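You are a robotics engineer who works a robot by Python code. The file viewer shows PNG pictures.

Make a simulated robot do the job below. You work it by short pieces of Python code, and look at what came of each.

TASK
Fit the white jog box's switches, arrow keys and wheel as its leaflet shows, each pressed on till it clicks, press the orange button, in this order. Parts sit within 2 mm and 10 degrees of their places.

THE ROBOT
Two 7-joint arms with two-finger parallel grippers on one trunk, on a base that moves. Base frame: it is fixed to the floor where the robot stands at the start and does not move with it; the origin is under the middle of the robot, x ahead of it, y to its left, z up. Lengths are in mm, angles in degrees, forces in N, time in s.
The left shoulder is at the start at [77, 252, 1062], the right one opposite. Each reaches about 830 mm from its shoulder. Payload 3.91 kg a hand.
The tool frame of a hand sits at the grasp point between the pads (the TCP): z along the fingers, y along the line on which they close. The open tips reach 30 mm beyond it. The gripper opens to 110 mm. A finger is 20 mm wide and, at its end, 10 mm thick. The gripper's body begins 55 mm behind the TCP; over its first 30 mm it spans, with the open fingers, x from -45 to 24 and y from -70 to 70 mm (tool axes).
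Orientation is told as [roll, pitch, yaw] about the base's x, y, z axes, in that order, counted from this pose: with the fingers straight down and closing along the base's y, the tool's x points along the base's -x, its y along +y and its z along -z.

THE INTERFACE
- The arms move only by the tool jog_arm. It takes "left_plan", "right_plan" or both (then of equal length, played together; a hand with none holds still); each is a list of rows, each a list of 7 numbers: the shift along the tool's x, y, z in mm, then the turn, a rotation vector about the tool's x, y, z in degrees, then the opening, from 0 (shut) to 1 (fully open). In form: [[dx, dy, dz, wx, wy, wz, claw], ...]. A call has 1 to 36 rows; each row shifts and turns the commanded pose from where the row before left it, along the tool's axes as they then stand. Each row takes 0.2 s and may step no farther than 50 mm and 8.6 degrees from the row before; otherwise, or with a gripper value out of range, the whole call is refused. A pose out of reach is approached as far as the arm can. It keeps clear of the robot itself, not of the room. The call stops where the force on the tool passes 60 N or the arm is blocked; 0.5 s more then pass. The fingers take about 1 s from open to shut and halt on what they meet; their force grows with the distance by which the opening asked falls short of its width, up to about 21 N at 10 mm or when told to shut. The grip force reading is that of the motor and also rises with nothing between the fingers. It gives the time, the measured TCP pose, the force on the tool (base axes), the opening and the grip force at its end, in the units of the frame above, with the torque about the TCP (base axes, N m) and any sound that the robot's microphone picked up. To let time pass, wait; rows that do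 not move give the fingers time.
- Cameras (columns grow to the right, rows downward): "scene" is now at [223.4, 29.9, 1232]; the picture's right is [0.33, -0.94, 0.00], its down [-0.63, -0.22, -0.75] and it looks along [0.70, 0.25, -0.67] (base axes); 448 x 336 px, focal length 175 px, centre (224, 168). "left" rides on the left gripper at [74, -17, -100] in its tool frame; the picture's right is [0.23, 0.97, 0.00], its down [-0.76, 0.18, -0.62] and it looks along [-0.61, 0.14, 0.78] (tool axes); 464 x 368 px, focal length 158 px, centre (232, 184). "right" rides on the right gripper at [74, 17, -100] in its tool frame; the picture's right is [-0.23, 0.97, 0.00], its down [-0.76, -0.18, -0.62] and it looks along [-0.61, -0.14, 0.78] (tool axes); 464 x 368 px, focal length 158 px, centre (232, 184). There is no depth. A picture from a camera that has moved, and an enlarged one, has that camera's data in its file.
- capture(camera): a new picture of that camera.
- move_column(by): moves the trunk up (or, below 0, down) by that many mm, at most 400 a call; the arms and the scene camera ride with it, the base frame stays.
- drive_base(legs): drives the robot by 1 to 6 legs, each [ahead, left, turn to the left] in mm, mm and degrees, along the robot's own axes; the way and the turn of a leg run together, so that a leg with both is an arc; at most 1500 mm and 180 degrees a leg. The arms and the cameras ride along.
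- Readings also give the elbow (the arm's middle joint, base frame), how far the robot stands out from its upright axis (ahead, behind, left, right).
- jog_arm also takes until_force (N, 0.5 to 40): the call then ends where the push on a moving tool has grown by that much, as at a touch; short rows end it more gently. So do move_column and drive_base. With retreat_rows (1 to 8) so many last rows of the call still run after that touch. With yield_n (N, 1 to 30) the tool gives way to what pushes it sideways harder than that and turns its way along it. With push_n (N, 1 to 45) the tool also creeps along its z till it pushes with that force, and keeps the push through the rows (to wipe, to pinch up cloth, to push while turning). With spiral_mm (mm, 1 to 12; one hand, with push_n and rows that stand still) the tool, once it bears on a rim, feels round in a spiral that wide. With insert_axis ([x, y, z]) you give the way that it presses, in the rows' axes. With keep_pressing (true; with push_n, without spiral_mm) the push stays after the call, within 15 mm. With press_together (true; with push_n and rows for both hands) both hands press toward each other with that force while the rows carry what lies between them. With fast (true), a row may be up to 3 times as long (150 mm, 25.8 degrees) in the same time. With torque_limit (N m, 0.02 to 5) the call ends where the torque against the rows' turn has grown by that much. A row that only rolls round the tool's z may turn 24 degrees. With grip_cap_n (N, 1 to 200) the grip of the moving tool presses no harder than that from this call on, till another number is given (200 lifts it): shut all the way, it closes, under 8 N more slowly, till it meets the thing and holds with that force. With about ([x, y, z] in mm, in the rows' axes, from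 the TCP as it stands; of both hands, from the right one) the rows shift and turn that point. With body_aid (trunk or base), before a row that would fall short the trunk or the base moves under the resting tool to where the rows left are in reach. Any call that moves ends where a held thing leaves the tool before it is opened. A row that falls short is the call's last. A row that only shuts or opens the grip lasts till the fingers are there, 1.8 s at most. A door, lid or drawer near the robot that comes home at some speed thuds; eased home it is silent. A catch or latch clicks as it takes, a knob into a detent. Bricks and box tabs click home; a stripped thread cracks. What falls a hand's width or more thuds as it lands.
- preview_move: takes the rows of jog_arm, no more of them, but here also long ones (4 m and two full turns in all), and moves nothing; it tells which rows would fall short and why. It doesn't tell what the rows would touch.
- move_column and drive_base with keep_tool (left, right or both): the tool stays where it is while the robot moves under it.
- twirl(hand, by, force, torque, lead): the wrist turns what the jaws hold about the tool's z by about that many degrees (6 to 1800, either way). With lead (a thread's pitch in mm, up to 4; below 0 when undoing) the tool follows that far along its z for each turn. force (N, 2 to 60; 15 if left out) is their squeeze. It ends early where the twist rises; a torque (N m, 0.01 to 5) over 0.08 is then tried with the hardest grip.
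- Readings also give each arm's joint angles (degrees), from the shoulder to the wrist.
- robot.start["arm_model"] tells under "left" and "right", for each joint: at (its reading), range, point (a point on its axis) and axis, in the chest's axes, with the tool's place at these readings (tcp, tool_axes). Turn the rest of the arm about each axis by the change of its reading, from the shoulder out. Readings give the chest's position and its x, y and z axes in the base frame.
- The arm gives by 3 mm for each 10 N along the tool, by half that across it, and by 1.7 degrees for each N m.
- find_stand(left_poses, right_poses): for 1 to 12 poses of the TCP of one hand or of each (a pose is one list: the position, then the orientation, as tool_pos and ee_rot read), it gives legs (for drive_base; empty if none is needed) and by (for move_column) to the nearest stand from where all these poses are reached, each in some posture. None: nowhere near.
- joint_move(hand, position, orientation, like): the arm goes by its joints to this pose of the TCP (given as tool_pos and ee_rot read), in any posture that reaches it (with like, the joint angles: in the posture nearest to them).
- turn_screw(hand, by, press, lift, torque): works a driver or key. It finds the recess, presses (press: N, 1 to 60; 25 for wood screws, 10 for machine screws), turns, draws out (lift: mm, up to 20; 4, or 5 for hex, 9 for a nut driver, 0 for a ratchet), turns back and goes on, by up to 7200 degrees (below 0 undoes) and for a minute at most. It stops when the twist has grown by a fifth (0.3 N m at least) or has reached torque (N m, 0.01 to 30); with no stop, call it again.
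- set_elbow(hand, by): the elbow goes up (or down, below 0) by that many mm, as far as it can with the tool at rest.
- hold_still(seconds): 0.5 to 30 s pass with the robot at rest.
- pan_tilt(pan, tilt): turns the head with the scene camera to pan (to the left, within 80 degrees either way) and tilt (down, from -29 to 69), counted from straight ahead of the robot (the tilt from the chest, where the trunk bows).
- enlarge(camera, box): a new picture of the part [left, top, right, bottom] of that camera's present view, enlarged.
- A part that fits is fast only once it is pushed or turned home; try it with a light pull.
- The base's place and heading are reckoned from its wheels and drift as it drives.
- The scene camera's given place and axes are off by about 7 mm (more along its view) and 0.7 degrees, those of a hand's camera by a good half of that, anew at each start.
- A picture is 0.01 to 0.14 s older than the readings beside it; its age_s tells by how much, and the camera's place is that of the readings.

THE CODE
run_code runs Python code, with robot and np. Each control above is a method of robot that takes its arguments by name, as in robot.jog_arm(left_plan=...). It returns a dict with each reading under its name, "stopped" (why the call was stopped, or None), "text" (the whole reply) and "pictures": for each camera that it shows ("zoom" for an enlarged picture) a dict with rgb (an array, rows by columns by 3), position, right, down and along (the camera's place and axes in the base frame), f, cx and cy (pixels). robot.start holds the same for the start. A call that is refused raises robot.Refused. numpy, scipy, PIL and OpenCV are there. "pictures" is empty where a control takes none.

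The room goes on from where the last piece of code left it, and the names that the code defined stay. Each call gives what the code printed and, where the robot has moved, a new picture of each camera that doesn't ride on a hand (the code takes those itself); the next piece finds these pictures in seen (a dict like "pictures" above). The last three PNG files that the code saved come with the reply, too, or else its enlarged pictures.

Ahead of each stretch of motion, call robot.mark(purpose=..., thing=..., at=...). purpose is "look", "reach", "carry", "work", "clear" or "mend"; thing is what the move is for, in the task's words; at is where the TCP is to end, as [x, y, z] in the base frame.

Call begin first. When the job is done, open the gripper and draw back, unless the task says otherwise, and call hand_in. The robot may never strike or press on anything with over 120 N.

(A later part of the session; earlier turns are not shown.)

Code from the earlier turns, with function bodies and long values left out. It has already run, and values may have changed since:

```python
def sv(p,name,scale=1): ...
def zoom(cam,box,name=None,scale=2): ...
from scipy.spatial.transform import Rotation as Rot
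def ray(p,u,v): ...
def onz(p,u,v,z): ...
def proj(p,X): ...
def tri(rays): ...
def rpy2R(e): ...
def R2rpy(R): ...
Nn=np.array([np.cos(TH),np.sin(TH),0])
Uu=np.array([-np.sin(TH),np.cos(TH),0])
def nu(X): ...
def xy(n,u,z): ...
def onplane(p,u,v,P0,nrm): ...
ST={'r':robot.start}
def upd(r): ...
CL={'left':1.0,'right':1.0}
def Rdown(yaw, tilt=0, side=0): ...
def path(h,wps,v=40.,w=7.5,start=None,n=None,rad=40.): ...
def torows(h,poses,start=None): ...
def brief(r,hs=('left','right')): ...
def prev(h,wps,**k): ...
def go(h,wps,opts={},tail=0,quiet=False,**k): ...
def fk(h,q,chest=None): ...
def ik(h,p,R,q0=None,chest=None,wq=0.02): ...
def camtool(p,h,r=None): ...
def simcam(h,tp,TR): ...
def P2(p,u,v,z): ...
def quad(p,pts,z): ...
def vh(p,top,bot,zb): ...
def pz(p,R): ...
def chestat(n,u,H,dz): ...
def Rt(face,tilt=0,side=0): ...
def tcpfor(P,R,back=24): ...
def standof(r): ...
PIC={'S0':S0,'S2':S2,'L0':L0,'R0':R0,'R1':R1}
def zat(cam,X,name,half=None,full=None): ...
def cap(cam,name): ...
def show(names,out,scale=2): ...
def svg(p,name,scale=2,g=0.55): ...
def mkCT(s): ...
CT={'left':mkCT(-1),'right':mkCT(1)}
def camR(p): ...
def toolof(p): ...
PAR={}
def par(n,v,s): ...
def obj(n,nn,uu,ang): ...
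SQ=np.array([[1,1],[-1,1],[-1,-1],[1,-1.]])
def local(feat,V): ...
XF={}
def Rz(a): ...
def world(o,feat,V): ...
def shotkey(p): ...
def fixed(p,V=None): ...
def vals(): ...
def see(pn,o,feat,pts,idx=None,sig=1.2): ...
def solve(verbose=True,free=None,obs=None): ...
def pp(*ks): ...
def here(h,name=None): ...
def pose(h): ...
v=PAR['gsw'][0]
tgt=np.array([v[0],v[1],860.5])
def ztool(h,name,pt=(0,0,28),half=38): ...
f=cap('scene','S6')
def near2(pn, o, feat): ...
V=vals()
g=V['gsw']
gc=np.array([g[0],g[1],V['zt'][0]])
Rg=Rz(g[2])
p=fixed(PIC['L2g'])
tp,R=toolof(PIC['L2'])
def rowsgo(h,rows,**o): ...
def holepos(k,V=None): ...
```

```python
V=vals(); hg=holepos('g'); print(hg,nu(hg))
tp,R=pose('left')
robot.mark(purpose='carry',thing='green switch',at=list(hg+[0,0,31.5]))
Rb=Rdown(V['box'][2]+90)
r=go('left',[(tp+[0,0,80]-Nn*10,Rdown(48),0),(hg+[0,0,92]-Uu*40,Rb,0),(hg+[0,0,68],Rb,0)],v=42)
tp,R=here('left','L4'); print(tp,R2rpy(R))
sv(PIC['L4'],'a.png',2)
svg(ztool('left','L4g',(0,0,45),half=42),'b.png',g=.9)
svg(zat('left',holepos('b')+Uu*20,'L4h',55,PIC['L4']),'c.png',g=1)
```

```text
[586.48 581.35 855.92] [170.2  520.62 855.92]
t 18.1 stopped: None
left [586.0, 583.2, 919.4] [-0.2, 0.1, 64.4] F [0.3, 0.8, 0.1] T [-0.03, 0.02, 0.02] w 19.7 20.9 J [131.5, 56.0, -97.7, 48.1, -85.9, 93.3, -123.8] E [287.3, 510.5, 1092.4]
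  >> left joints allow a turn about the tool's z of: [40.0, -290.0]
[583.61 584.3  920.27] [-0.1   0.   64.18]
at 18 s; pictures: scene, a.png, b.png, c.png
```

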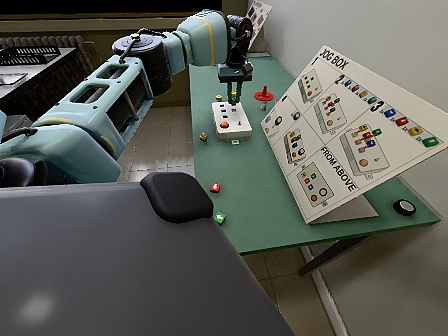

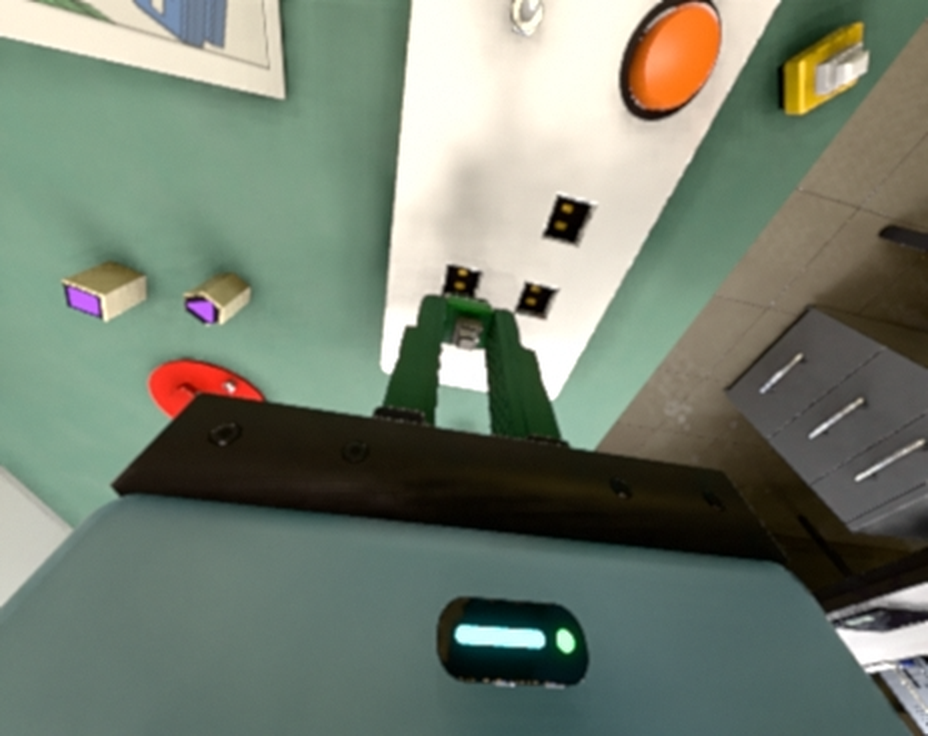

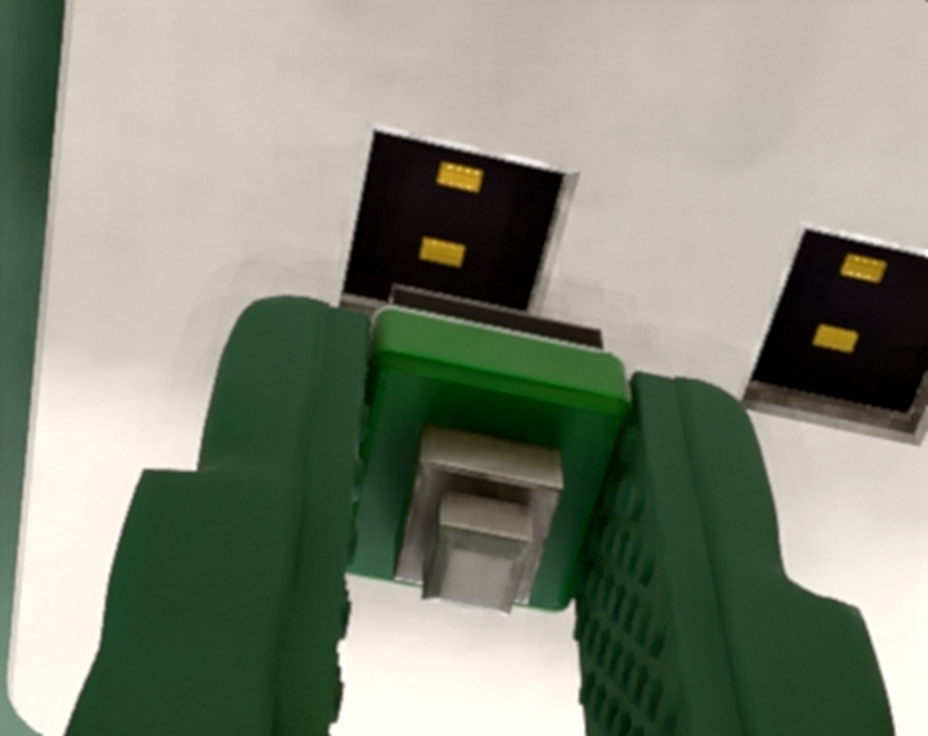

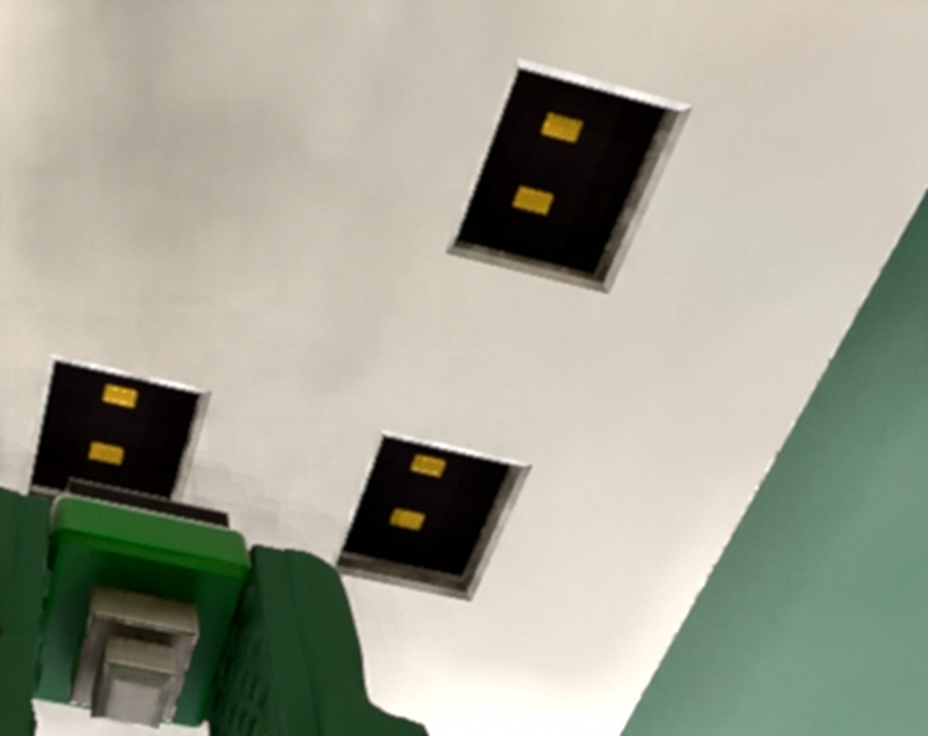

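```python
see('L4h','box','holeb',[(517,58),(692,105),(609,295),(444,252)]);see('L4h','box','holer',[(382,429),(533,465),(470,602),(333,573)])
see('L4h','box','holeg',[(52,355),(211,392)],idx=near2('L4h','box','holeg'))
see('L4g','box','holeg',[(372,124),(580,172)],idx=near2('L4g','box','holeg'))
def held(name,pn,off=(0,0,38.3),yaw=0):
    tp,R=toolof(PIC[pn]); X=tp+R@np.array(off,float); par(name,[X[0],X[1],R2rpy(R)[2]+yaw,X[2],0,0],[3,3,1,3,1,1])
held('gswH','L4')
see('L4g','gswH','collarb',[(425,425),(560,453)],idx=near2('L4g','gswH','collarb'))
see('L4g','gswH','foot',[(392,284),(602,330)],idx=near2('L4g','gswH','foot'))
see('L4g','gswH','collar',[(419,462),(562,491),(392,579),(527,603)])
see('L4g','tool:L4:19.7','pad',[(370,315),(634,372)],idx=[2,0])
f=cap('scene','S7'); svg(zat('scene',hg+[0,0,15]-Nn*15,'S7h',25,f),'a.png',g=1)
solve(9); pp('cam_left','zt','boxd','box','gswH',shotkey(PIC['L4']),shotkey(PIC['L2']),shotkey(PIC['L1']),shotkey(PIC['L0']))
V=vals(); tp,R=toolof(PIC['L4']); fo=world('gswH','foot',V).mean(0)
print('foot in tool',R.T@(fo-tp),'hole-foot',holepos('g')-fo,'in tool',R.T@(holepos('g')-fo))
print(fk('left',ST['r']['left_joint angles'])[0],ST['r']['chest position'],ST['r']['robot x, y, heading'])
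```

```text
res px: [('S6g', 'pad', 1.8), ('L4h', 'holeb', 1.8), ('L4h', 'holer', 1.5), ('L4h', 'holeg', 0.5), ('L4g', 'holeg', 0.8), ('L4g', 'collarb', 1.1), ('L4g', 'foot', 0.6), ('L4g', 'collar', 1.2), ('L4g', 'pad', 0.6)]
cam_left [-0.84  0.97  2.75  0.34 -0.06  0.02] +- [0.29 0.34 0.86 0.09 0.07 0.06]
zt [819.64] +- [0.7]
boxd [41.99  9.99 39.1 ] +- [0.13 0.05 0.99]
box [547.08 598.17 -25.71] +- [0.19 0.52 0.12]
gswH [583.86 584.64  64.23 881.43  -0.33   0.41] +- [0.24 0.66 0.52 1.23 0.48 0.64]
shot_left_567_510_1020 [ 0.01 -0.13  0.19  0.01 -0.01  0.  ] +- [0.21 0.21 0.29 0.05 0.05 0.05]
shot_left_408_141_960 [ 0.1   0.09 -0.06 -0.    0.01 -0.01] +- [0.21 0.21 0.28 0.05 0.05 0.05]
shot_left_390_135_1050 [-0.02 -0.07  0.11  0.02 -0.05  0.02] +- [0.21 0.21 0.27 0.04 0.04 0.05]
shot_left_415_145_1214 [-0.11  0.13 -0.2  -0.02  0.04 -0.01] +- [0.26 0.27 0.27 0.04 0.04 0.04]
foot in tool [-0.42 -0.   38.83] hole-foot [  1.05  -4.69 -22.69] in tool [ 3.76 -2.95 22.69]
[585.16 582.6  921.43] [59.9, -0.9, 1072.2] [-3.1, 0.3, 0.1]
at 18 s; pictures: a.png
```

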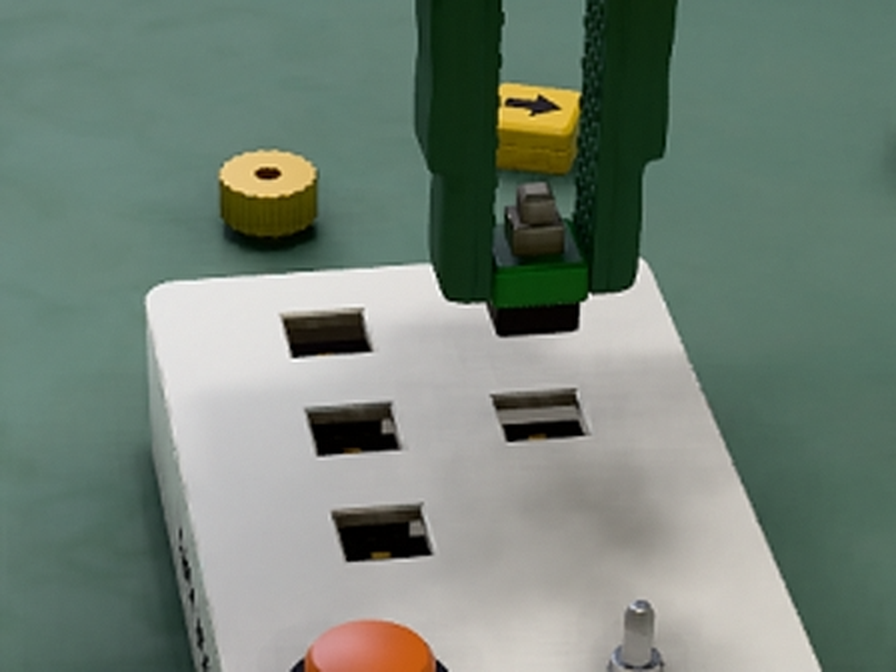

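```python
for h_,q_ in zip('yrbg',([(279,313),(363,308),(373,351),(289,357)],[(304,407),(392,401),(402,450),(314,456)],[(330,510),(423,503),(435,556),(342,562)],[(489,394),(576,388),(592,435),(504,442)])): see('S7h','box','hole'+h_,q_,sig=1.5)
see('S7h','gswH','foot',[(496,335),(579,331)],idx=near2('S7h','gswH','foot'),sig=1.5)
see('S7h','gswH','collarb',[(513,256),(563,253)],idx=near2('S7h','gswH','collarb'),sig=1.5)
solve(6); pp('boxd','box','gswH')
V=vals(); tp,R=toolof(PIC['L4']); fo=world('gswH','foot',V).mean(0); FOOT=R.T@(fo-tp)
d=holepos('g')-fo; print('foot in tool',FOOT,'hole-foot',d,'in tool',R.T@d)
r=go('left',[(tp+d*[1,1,.5],None,0),(tp+d+[0,0,4],None,0)],v=12,tail=1)
tp,R=here('left','L5'); print(tp,R2rpy(R),'hole-foot',holepos('g')-(tp+R@FOOT))
svg(ztool('left','L5g',(0,14,38),half=55),'a.png',g=.9)
f=cap('scene','S8'); svg(zat('scene',hg+[0,0,5]-Nn*15,'S8h',25,f),'b.png',g=1)
```

```text
res px: [('S7h', 'holey', 1.5), ('S7h', 'holer', 1.6), ('S7h', 'holeb', 1.0), ('S7h', 'holeg', 0.5), ('S7h', 'foot', 1.0), ('S7h', 'collarb', 0.8)]
boxd [42.02  9.99 39.  ] +- [0.11 0.05 0.8 ]
box [547.06 598.26 -25.72] +- [0.19 0.46 0.11]
gswH [583.85 584.61  64.24 881.47  -0.31   0.38] +- [0.22 0.51 0.52 0.9  0.46 0.62]
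foot in tool [-0.39 -0.02 38.79] hole-foot [  1.06  -4.59 -22.86] in tool [ 3.66 -2.91 22.86]
t 19.2 stopped: None
left [585.9, 577.3, 904.0] [-0.2, 0.2, 64.4] F [-0.1, 0.2, -0.1] T [0.01, -0.01, 0.0] w 19.7 21.2 J [129.6, 56.4, -97.6, 49.9, -85.7, 91.4, -122.4] E [284.4, 515.6, 1082.2]
  >> left joints allow a turn about the tool's z of: [50.0, -290.0]
[586.04 577.43 903.11] [-0.12  0.2  64.37] hole-foot [-1.32  2.4  -5.7 ]
at 19 s; pictures: scene, a.png, b.png
```

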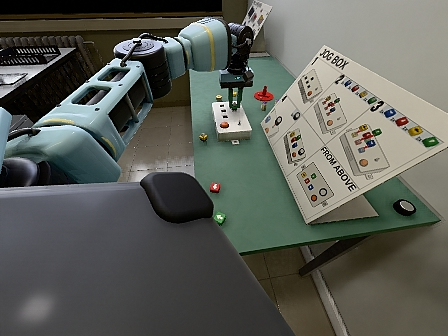

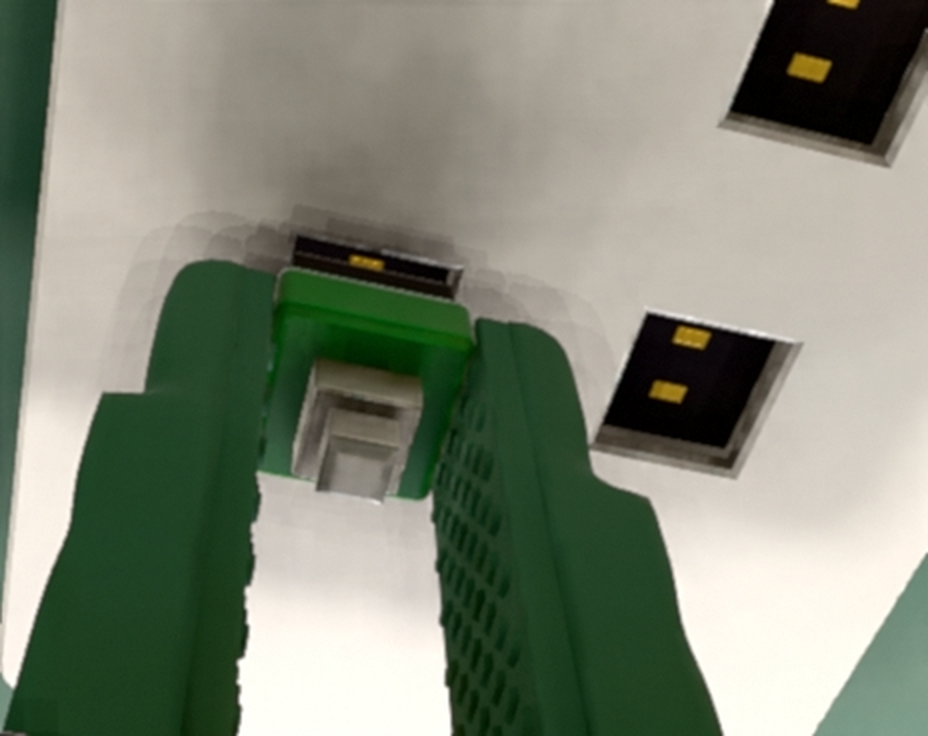

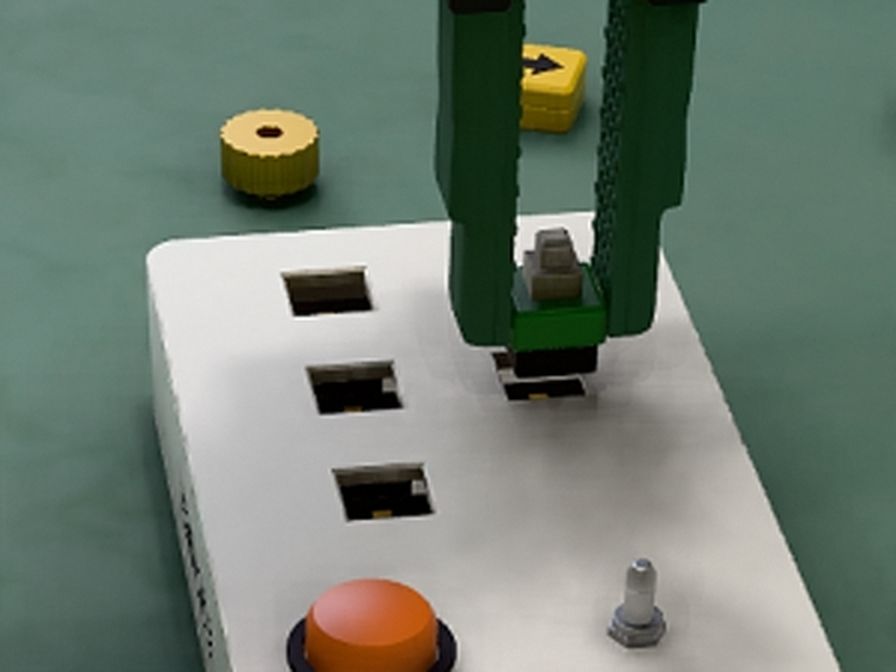

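```python
def loose(pn,s=2.): 
    k=shotkey(PIC[pn]); par(k,[0]*6,[s]*3+[.15]*3)
loose('L5')
see('L5g','box','holer',[(645,308),(804,342),(737,479),(587,447)])
see('L5g','box','holeb',[(717,125),(890,168)],idx=[i for i in sorted([j for j in range(4) if j not in near2('L5g','box','holeb')],key=lambda j:proj(fixed(PIC['L5g']),world('box','holeb',vals())[j])[0])])
see('L5g','box','holeg',[(294,231),(465,265)],idx=near2('L5g','box','holeg'))
solve(3,free=[shotkey(PIC['L5'])]); pp(shotkey(PIC['L5']))
def truetool(pn):
    p=PIC[pn]; V=vals(); d=V.get(shotkey(p),np.zeros(6)); R=camR(p)
    B=R@Rot.from_rotvec(d[3:],degrees=True).as_matrix(); c,A=CT[p['cam']]; T=B@A.T
    return np.array(p['position'])+R@d[:3]-T@c,T
tp,R=truetool('L5'); print(tp,'hole-foot',holepos('g')-(tp+R@FOOT),R.T@(holepos('g')-(tp+R@FOOT)))
print(fk('left',ST['r']['left_joint angles'])[0])
```

```text
res px: [('L5g', 'holer', 6.5), ('L5g', 'holeb', 88.3), ('L5g', 'holeg', 2.4)]
shot_left_570_504_1003 [ 1.    1.77 -4.48  0.1  -0.03  0.07] +- [0.46 0.48 0.88 0.15 0.14 0.13]
[584.8  576.11 907.59] hole-foot [ -0.05   3.79 -10.18] [-3.45  1.71 10.16]
[586.3  576.67 904.03]
at 19 s; pictures: none, as the robot has not moved
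```

```python
loose('L5')
see('L5g','box','holeb',[(717,125),(890,168)])
solve(3,free=[shotkey(PIC['L5'])]); pp(shotkey(PIC['L5']))
tp,R=truetool('L5'); print(tp,'hole-foot',holepos('g')-(tp+R@FOOT),R.T@(holepos('g')-(tp+R@FOOT)))
```

```text
res px: [('L5g', 'holer', 0.7), ('L5g', 'holeg', 1.2), ('L5g', 'holeb', 1.1)]
shot_left_570_504_1003 [ 1.28  0.54  0.74 -0.   -0.01  0.02] +- [0.43 0.44 0.59 0.14 0.14 0.13]
[585.   578.57 902.86] hole-foot [-0.28  1.26 -5.45] [-1.03  0.81  5.45]
at 19 s; pictures: none, as the robot has not moved
```

```python
for k in PAR:
    if k.startswith('shot_left') and k!=shotkey(PIC['L5']): PAR[k][2]=np.array([.8]*3+[.08]*3)
robot.mark(purpose='work',thing='green switch',at=list(holepos('g')+[0,0,32]))
r=rowsgo('left',[[-1,.8,2.5,0,0,0,0],[0,0,2,0,0,0,0]]+[[0,0,2,0,0,0,0]]*5,until_force=7)
tp,R=here('left','L6'); print(tp,'hole-foot',holepos('g')-(tp+R@FOOT))
svg(ztool('left','L6g',(0,14,38),half=55),'a.png',g=.9)
f=cap('scene','S9'); svg(zat('scene',hg+[0,0,5]-Nn*15,'S9h',25,f),'b.png',g=1)
```

```text
t 20.9 stopped: stopped in row 6 (left hand): the force on the tool changed by as much as was asked; the commanded pose now lies on the row's line, as far along as the tool got
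left [585.5, 579.0, 897.7] [-0.6, 0.1, 64.2] F [1.2, -0.6, 0.4] T [-0.01, -0.06, 0.03] w 19.7 20.7 J [128.9, 57.0, -97.4, 50.5, -85.8, 90.4, -122.5] E [282.1, 515.5, 1078.9]
  >> left joints allow a turn about the tool's z of: [50.0, -290.0] | stopped in row 6 (left hand): the force on the tool changed by as much as was asked; the commanded pose now lies on the row's line, as far along as the tool got
[584.3  579.12 896.94] hole-foot [0.16 0.7  0.46]
at 21 s; pictures: scene, a.png, b.png
```

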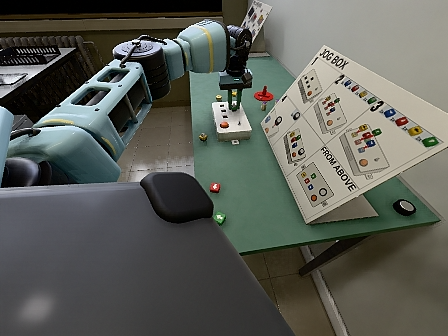

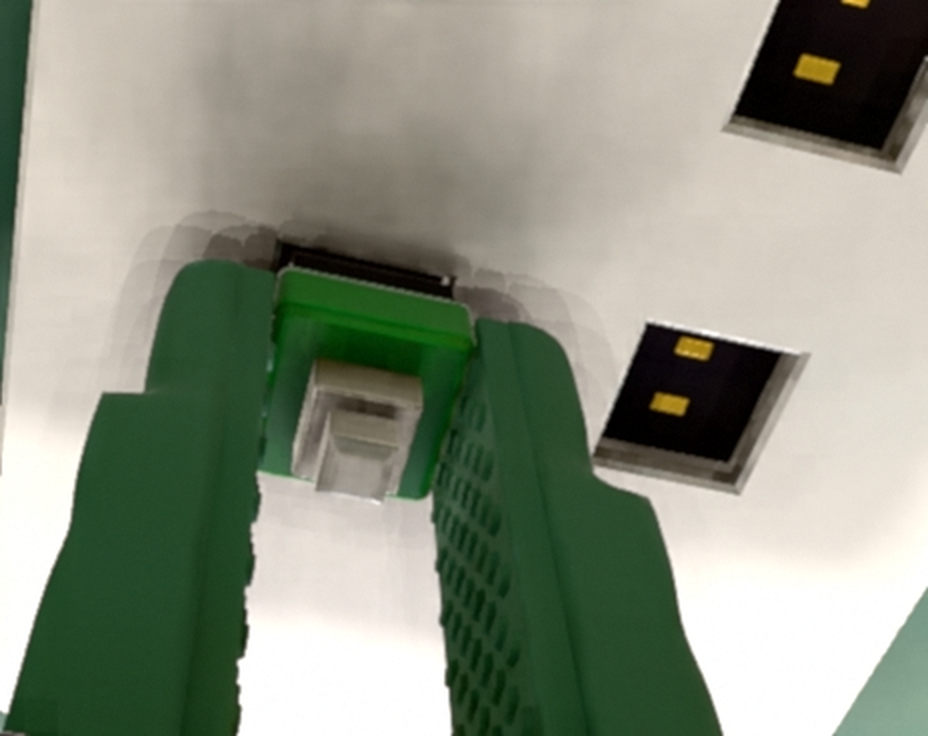

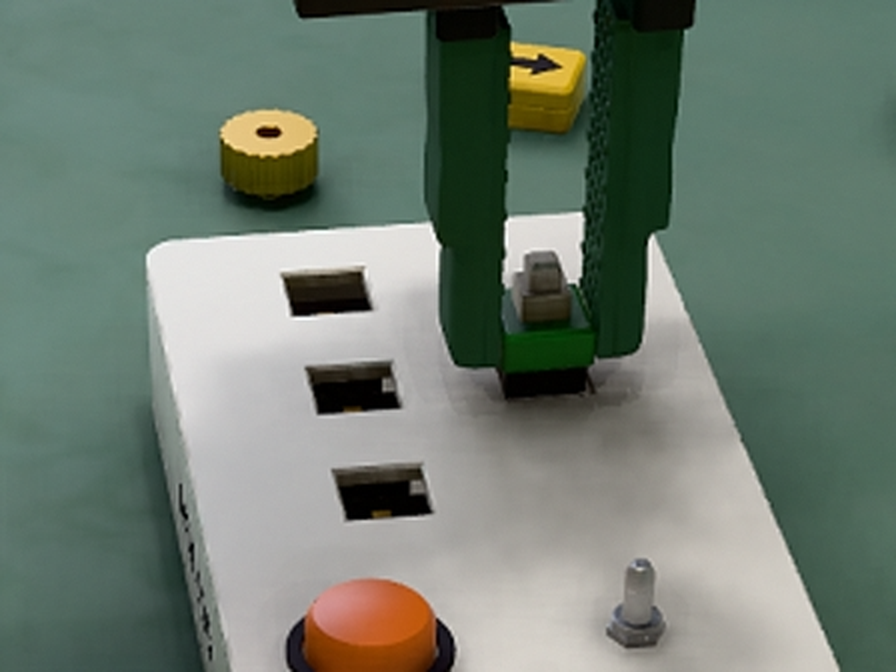

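```python
loose('L6')
see('L6g','box','holer',[(648,319),(812,353),(741,494),(590,463)])
see('L6g','box','holeb',[(719,130),(901,174)])
solve(2,free=[shotkey(PIC['L6'])])
tp,R=truetool('L6'); print(tp,R2rpy(R),'hole-foot',R.T@(holepos('g')-(tp+R@FOOT)))
p=ztool('left','L6z',(9,0,36),half=18); svg(p,'a.png',g=.5)
p=zat('scene',hg+[0,0,3]-Uu*9,'S9z',10); svg(p,'b.png',g=.5)
```

```text
res px: [('L6g', 'holer', 0.9), ('L6g', 'holeb', 2.1)]
[584.1  580.05 897.46] [-0.44  0.03 64.13] hole-foot [ 0.04 -0.43  0.06]
at 21 s; pictures: a.png, b.png
```

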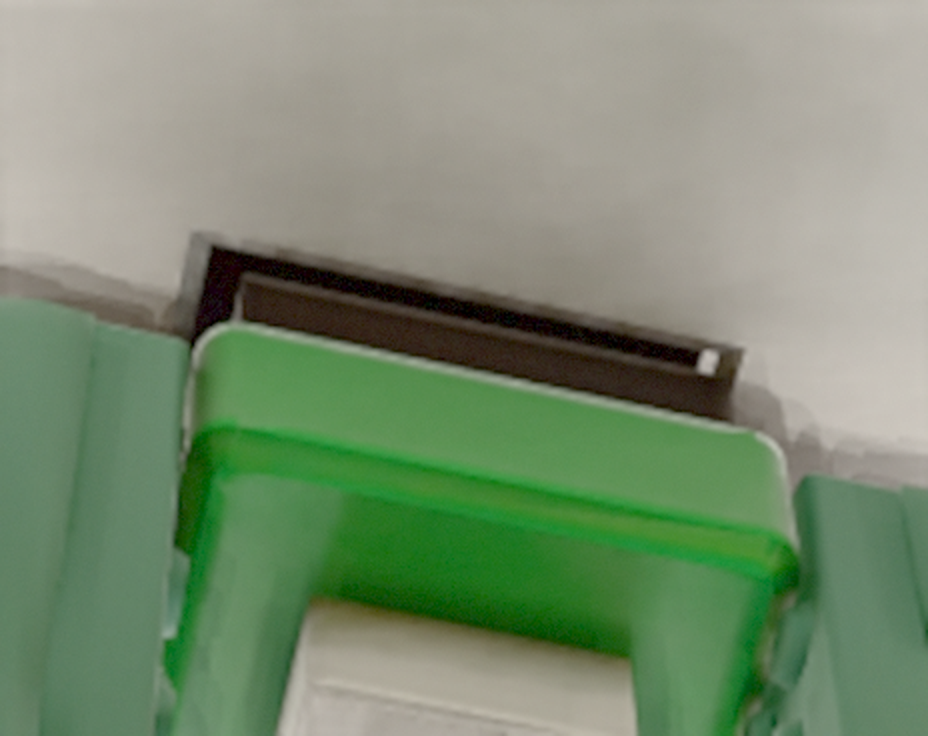

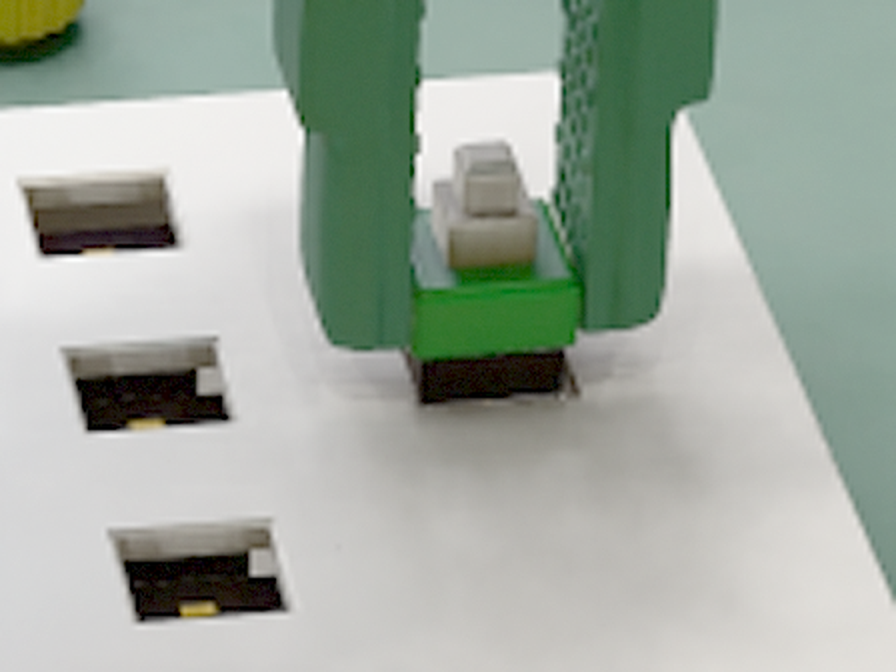

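```python
r=rowsgo('left',[[.6,-.9,0,0,0,0,0]])
r=rowsgo('left',[[0,0,0,0,0,0,0]]*4,push_n=25,spiral_mm=2)
tp,R=here('left','L7'); print(tp,'hole-foot',holepos('g')-(tp+R@FOOT))
svg(ztool('left','L7g',(0,14,38),half=55),'a.png',g=.9)
svg(zat('scene',hg+[0,0,3]-Uu*9,'S10z',12),'b.png',g=.7)
```

```text
t 21.3 stopped: None
left [585.4, 578.7, 897.6] [-0.6, 0.0, 64.3] F [2.7, 0.6, 1.2] T [0.05, -0.11, 0.01] w 19.7 21.3 J [128.9, 57.1, -97.4, 50.9, -85.9, 90.3, -122.2] E [282.1, 515.5, 1078.9]
  >> left joints allow a turn about the tool's z of: [50.0, -290.0]
t 23.7 stopped: stopped in row 4 (left hand): it sank and bears again, or is held from two sides; the commanded pose is now the measured one
left [587.2, 579.8, 889.6] [-0.5, 0.2, 64.2] F [0.1, 0.6, 2.3] T [0.04, 0.02, -0.03] w 19.7 21.1 J [127.8, 56.7, -97.0, 49.9, -85.8, 89.8, -122.8] E [285.8, 514.7, 1078.6]
  >> left joints allow a turn about the tool's z of: [50.0, -290.0] | the left tool went since the first touch: [1.1, 0.2, -7.4] | stopped in row 4 (left hand): it sank and bears again, or is held from two sides; the commanded pose is now the measured one
[586.43 579.32 889.34] hole-foot [-1.91  0.49  8.07]
at 24 s; pictures: scene, a.png, b.png
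```

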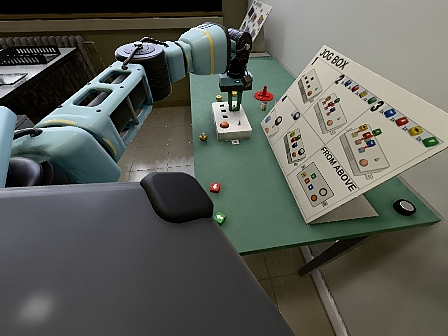

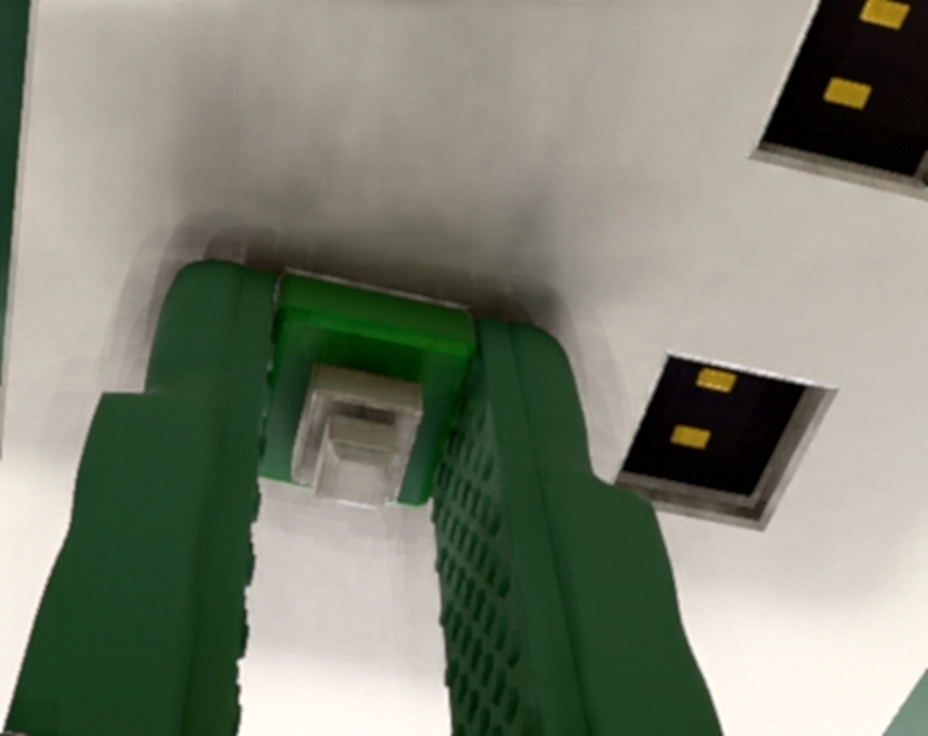

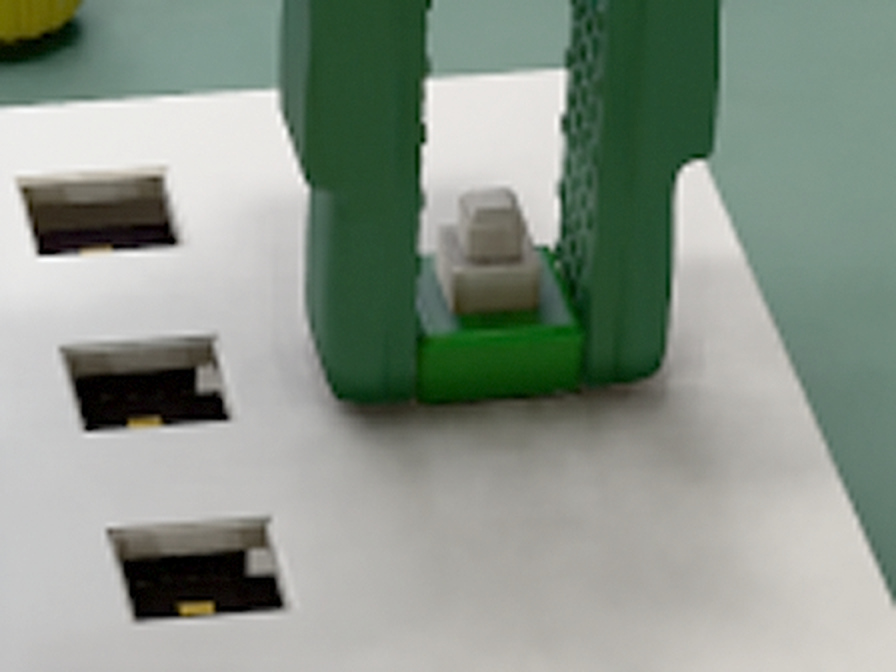

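```python
print(r['text']); print([k for k in r.keys()])
loose('L7')
see('L7g','box','holer',[(668,350),(839,387),(764,532),(611,497)])
see('L7g','box','holeb',[(749,157)])
solve(2,free=[shotkey(PIC['L7'])])
tp,R=truetool('L7'); print(tp,R2rpy(R),'hole-foot',R.T@(holepos('g')-(tp+R@FOOT)),'tips above plate',tp[2]-30-holepos('g')[2])
p=fixed(PIC['L7g']); hc=holepos('g'); Rb_=Rz(vals()['box'][2])
for uv in [(316,364),(420,383),(311,391),(422,412)]: print(Rb_.T@(onplane(p,uv[0]/2,uv[1]/2,hc-Rb_[:,1]*5.5,Rb_[:,1])-hc))
```

```text
time: 23.7
left_tool_pos: [587.2, 579.8, 889.6]
left_ee_rot: [-0.5, 0.2, 64.2]
left_contact_force: [0.1, 0.6, 2.3]
left_mean force: [2.07, 0.87, 8.61]
left_torque: [0.04, 0.02, -0.03]
left_grip_width: 19.7
left_finger_force: 21.1
left_joint angles: [127.8, 56.7, -97.0, 49.9, -85.8, 89.8, -122.8]
left_elbow: [285.8, 514.7, 1078.6]
right_tool_pos: [643.1, -79.8, 958.1]
right_ee_rot: [24.9, -10.1, -9.7]
right_contact_force: [-0.3, 0.0, 0.5]
right_mean force: [0.0, -0.22, -0.04]
right_torque: [0.02, 0.02, -0.02]
right_grip_width: 67.6
right_finger_force: 0.1
right_joint angles: [119.3, 25.1, -73.1, 77.6, -92.3, 78.2, -121.1]
right_elbow: [392.1, -365.2, 1055.2]
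left joints allow a turn about the tool's z of: [50.0, -290.0]
the left tool went since the first touch: [1.1, 0.2, -7.4]
trunk travel left (down, up): [-324.0, 190.0]
robot x, y, heading: [-3.1, 0.3, 0.1]
stands out: [675.0, 312.0, 627.0, 444.0]
chest position: [59.7, -1.0, 1072.1]
chest axes: [[0.8454, 0.0, -0.5342], [0.0001, 1.0, 0.0001], [0.5342, -0.0001, 0.8454]]
head pan, tilt: [55.1, 48.0]
stopped in row 4 (left hand): it sank and bears again, or is held from two sides; the commanded pose is now the measured one
['stopped', 'text', 'time', 'left_tool_pos', 'left_ee_rot', 'left_contact_force', 'left_mean force', 'left_torque', 'left_grip_width', 'left_finger_force', 'left_joint angles', 'left_elbow', 'right_tool_pos', 'right_ee_rot', 'right_contact_force', 'right_mean force', 'right_torque', 'right_grip_width', 'right_finger_force', 'right_joint angles', 'right_elbow', "left joints allow a turn about the tool's z of", 'the left tool went since the first touch', 'trunk travel left (down, up)', 'robot x, y, heading', 'stands out', 'chest position', 'chest axes', 'head pan, tilt', 'stopped in row 4 (left hand)', 'pictures']
res px: [('L7g', 'holer', 2.2), ('L7g', 'holeb', 1.1)]
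[585.29 579.8  889.86] [-0.36  0.07 64.11] hole-foot [ 0.31  0.65 -7.55] tips above plate 1.2466834566337184
[ 6.04 -5.5  10.65]
[-4.81 -5.5  10.15]
[ 6.4  -5.5  16.14]
[-4.81 -5.5  15.84]
at 24 s; pictures: none, as the robot has not moved
```

```python
def brief(r,hs=('left','right')):
    print('t',r.get('time'),'stopped:',r.get('stopped'))
    for h in hs:
        print(h,r[h+'_tool_pos'],r[h+'_ee_rot'],'F',r[h+'_contact_force'],'mean',r.get(h+'_mean force'),'T',r[h+'_torque'],'w',r[h+'_grip_width'],r[h+'_finger_force'],'J',r[h+'_joint angles'],'E',r[h+'_elbow'])
    known=['time','trunk travel left (down, up)','robot x, y, heading','stands out','chest position','chest axes','head pan, tilt']+[h+'_'+k for h in('left','right') for k in('tool_pos','ee_rot','contact_force','mean force','torque','grip_width','finger_force','joint angles','elbow')]
    ex=[l for l in r['text'].split('\n') if l.split(':')[0] not in known and not l.startswith('stopped') and 'joints allow' not in l]
    if ex: print('  >>',' | '.join(ex))
r=rowsgo('left',[[0,0,1.5,0,0,0,0]]*8,until_force=30)
tp,R=here('left','L8'); print(tp,'hole-foot',holepos('g')-(tp+R@FOOT))
svg(ztool('left','L8g',(0,14,38),half=55),'a.png',g=.9)
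svg(zat('scene',hg+[0,0,3]-Uu*9,'S11z',12),'b.png',g=.7)
```

```text
t 25.6 stopped: None
left [587.3, 579.6, 889.5] [-0.3, -0.2, 64.1] F [-1.0, 1.4, 23.2] mean None T [0.12, 0.37, -0.08] w 19.7 21.2 J [127.4, 56.1, -96.8, 48.9, -86.0, 89.7, -123.2] E [288.9, 510.9, 1077.7]
[586.17 579.14 890.18] hole-foot [-1.63  0.59  7.22]
at 26 s; pictures: scene, a.png, b.png
```

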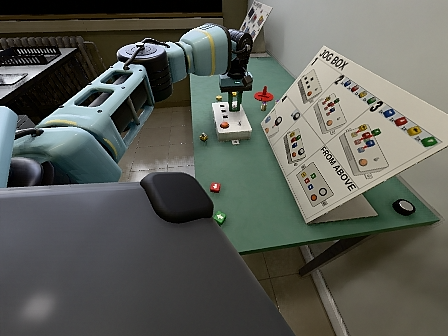

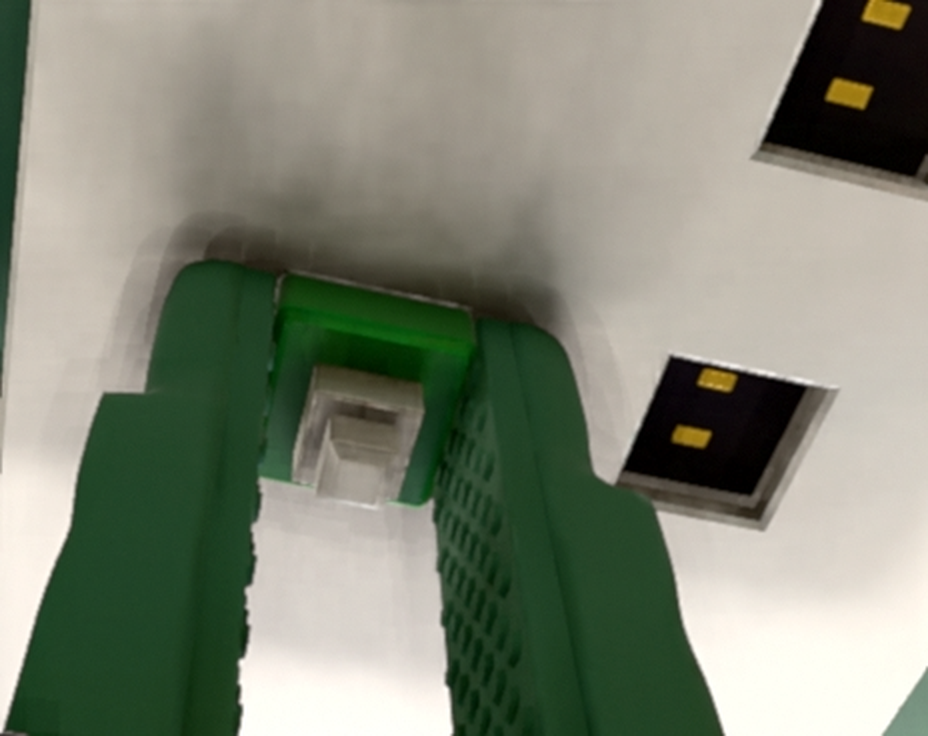

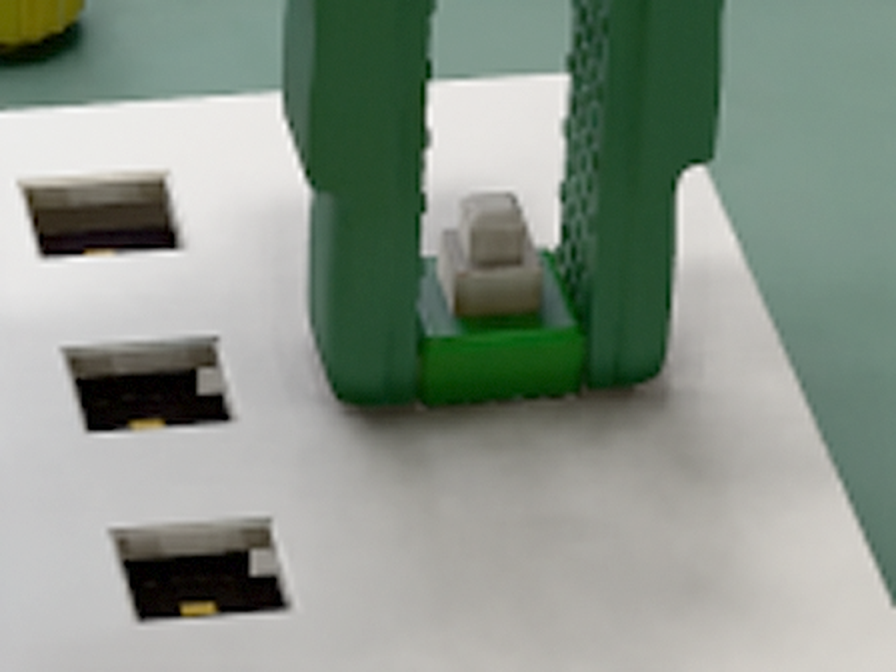

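```python
r=rowsgo('left',[[0,0,-6,0,0,0,0],[0,0,-5.5,0,0,0,0],[0,0,0,0,0,0,0],[0,0,0,0,0,0,0]])
r=rowsgo('left',[[0,0,-1.5,0,0,0,0]]*2+[[0,0,0,0,0,0,0]]*3)
tp,R=here('left','L9'); print(tp,'hole-foot',holepos('g')-(tp+R@FOOT))
svg(ztool('left','L9g',(0,14,38),half=55),'a.png',g=.9)
svg(zat('scene',hg+[0,0,3]-Uu*9,'S12z',12),'b.png',g=.7)
```

```text
t 26.4 stopped: None
left [587.4, 579.7, 889.6] [-0.1, 0.1, 64.3] F [-3.1, -1.4, 4.9] mean [-2.89, -1.49, 4.55] T [0.06, 0.15, -0.02] w 19.7 21.0 J [127.6, 56.4, -96.8, 49.4, -86.0, 90.0, -122.9] E [287.7, 511.5, 1079.5]
t 27.5 stopped: None
left [587.7, 579.8, 889.8] [-0.4, 0.5, 64.2] F [-2.9, -4.1, -0.7] mean [-3.47, -4.2, -0.47] T [-0.15, 0.1, -0.02] w 19.7 21.3 J [127.5, 56.2, -96.6, 48.9, -85.7, 90.2, -123.2] E [284.6, 513.6, 1077.5]
[586.51 578.3  889.48] hole-foot [-1.81  1.77  7.93]
at 28 s; pictures: scene, a.png, b.png
```

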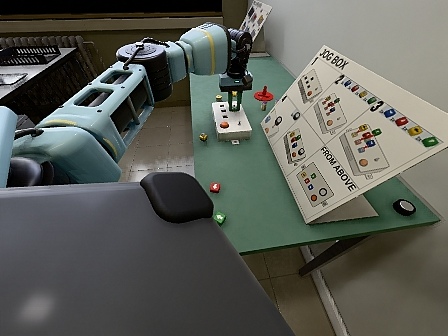

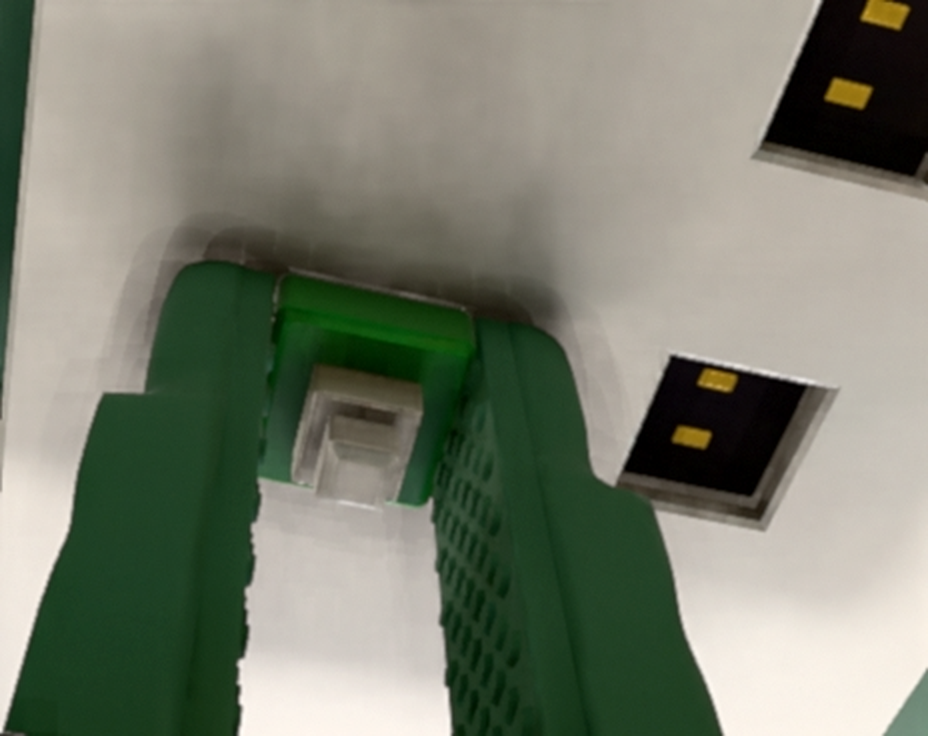

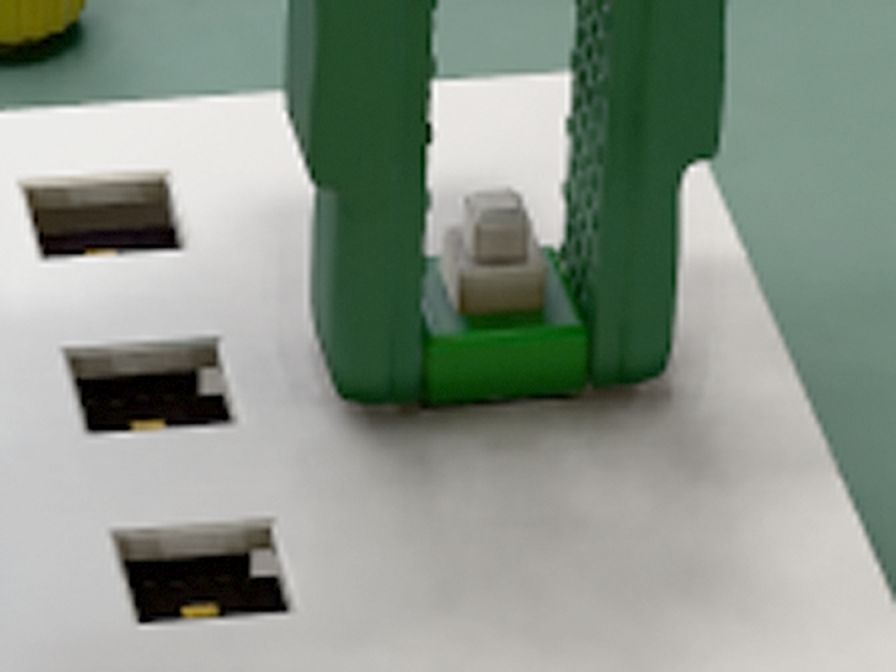

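```python
r=rowsgo('left',[[0,0,-2,0,0,0,0]]*2+[[0,0,0,0,0,0,0]]*2)
tp,R=here('left','L10'); print(tp,'hole-foot',holepos('g')-(tp+R@FOOT))
svg(ztool('left','L10g',(0,14,38),half=55),'a.png',g=.9)
svg(zat('scene',hg+[0,0,3]-Uu*9,'S13z',12),'b.png',g=.7)
```

```text
t 28.4 stopped: None
left [587.3, 579.3, 894.3] [-0.4, 0.6, 64.2] F [-2.5, -4.5, -1.7] mean [-2.49, -4.28, -1.45] T [-0.19, 0.14, -0.02] w 19.7 21.2 J [127.9, 56.3, -96.5, 48.9, -85.8, 90.7, -123.3] E [283.4, 512.4, 1078.0]
[586.59 579.21 893.63] hole-foot [-1.91  0.89  3.78]
at 28 s; pictures: scene, a.png, b.png
```

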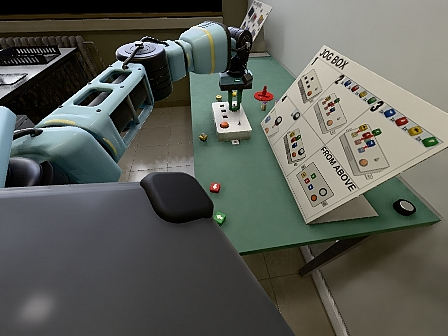

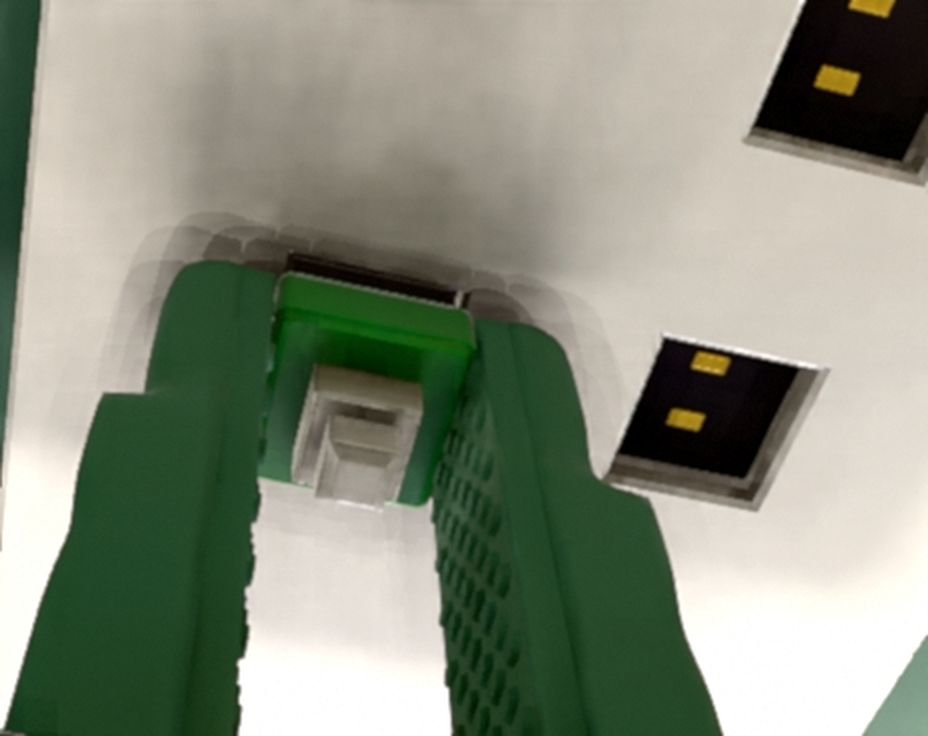

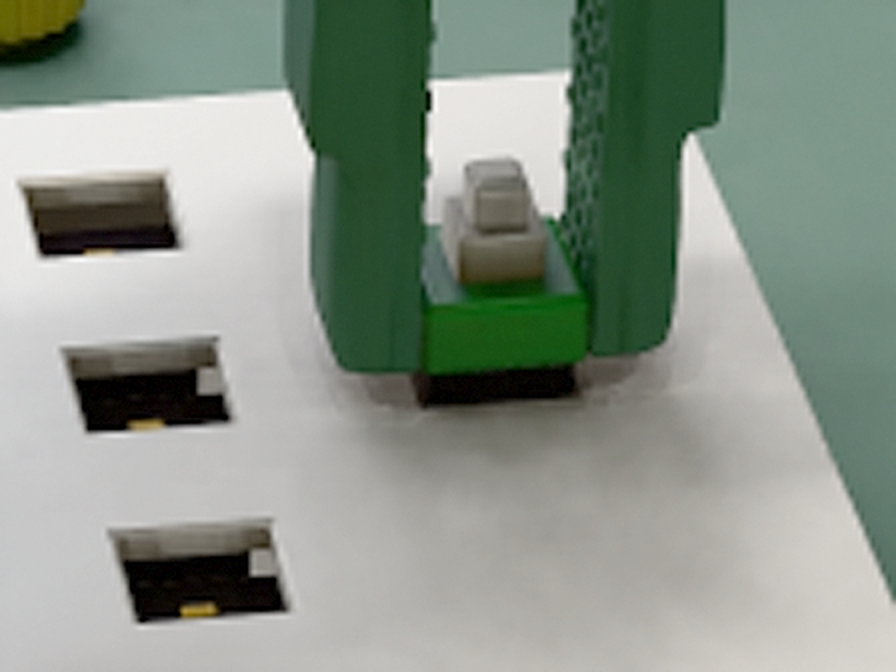

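```python
robot.mark(purpose='mend',thing='green switch',at=list(holepos('g')+[0,0,32]))
tp,R=pose('left'); s=R.T@np.array([-.5,-.7,0])
r=rowsgo('left',[[s[0],s[1],-3,0,0,0,0],[0,0,-5,0,0,0,0],[0,0,0,0,0,0,0]])
here('left','L11'); svg(ztool('left','L11z',(9,0,36),half=25),'a.png',g=.6)
svg(zat('scene',hg+[0,0,3]-Uu*9,'S14z',12),'b.png',g=.7)
```

```text
t 29.2 stopped: None
left [588.7, 580.0, 903.5] [-0.6, 0.1, 64.3] F [0.1, 0.0, 0.3] mean None T [0.02, -0.01, -0.02] w 19.7 21.0 J [128.9, 56.1, -96.4, 48.9, -86.3, 91.4, -123.1] E [285.8, 511.4, 1079.7]
at 29 s; pictures: scene, a.png, b.png
```

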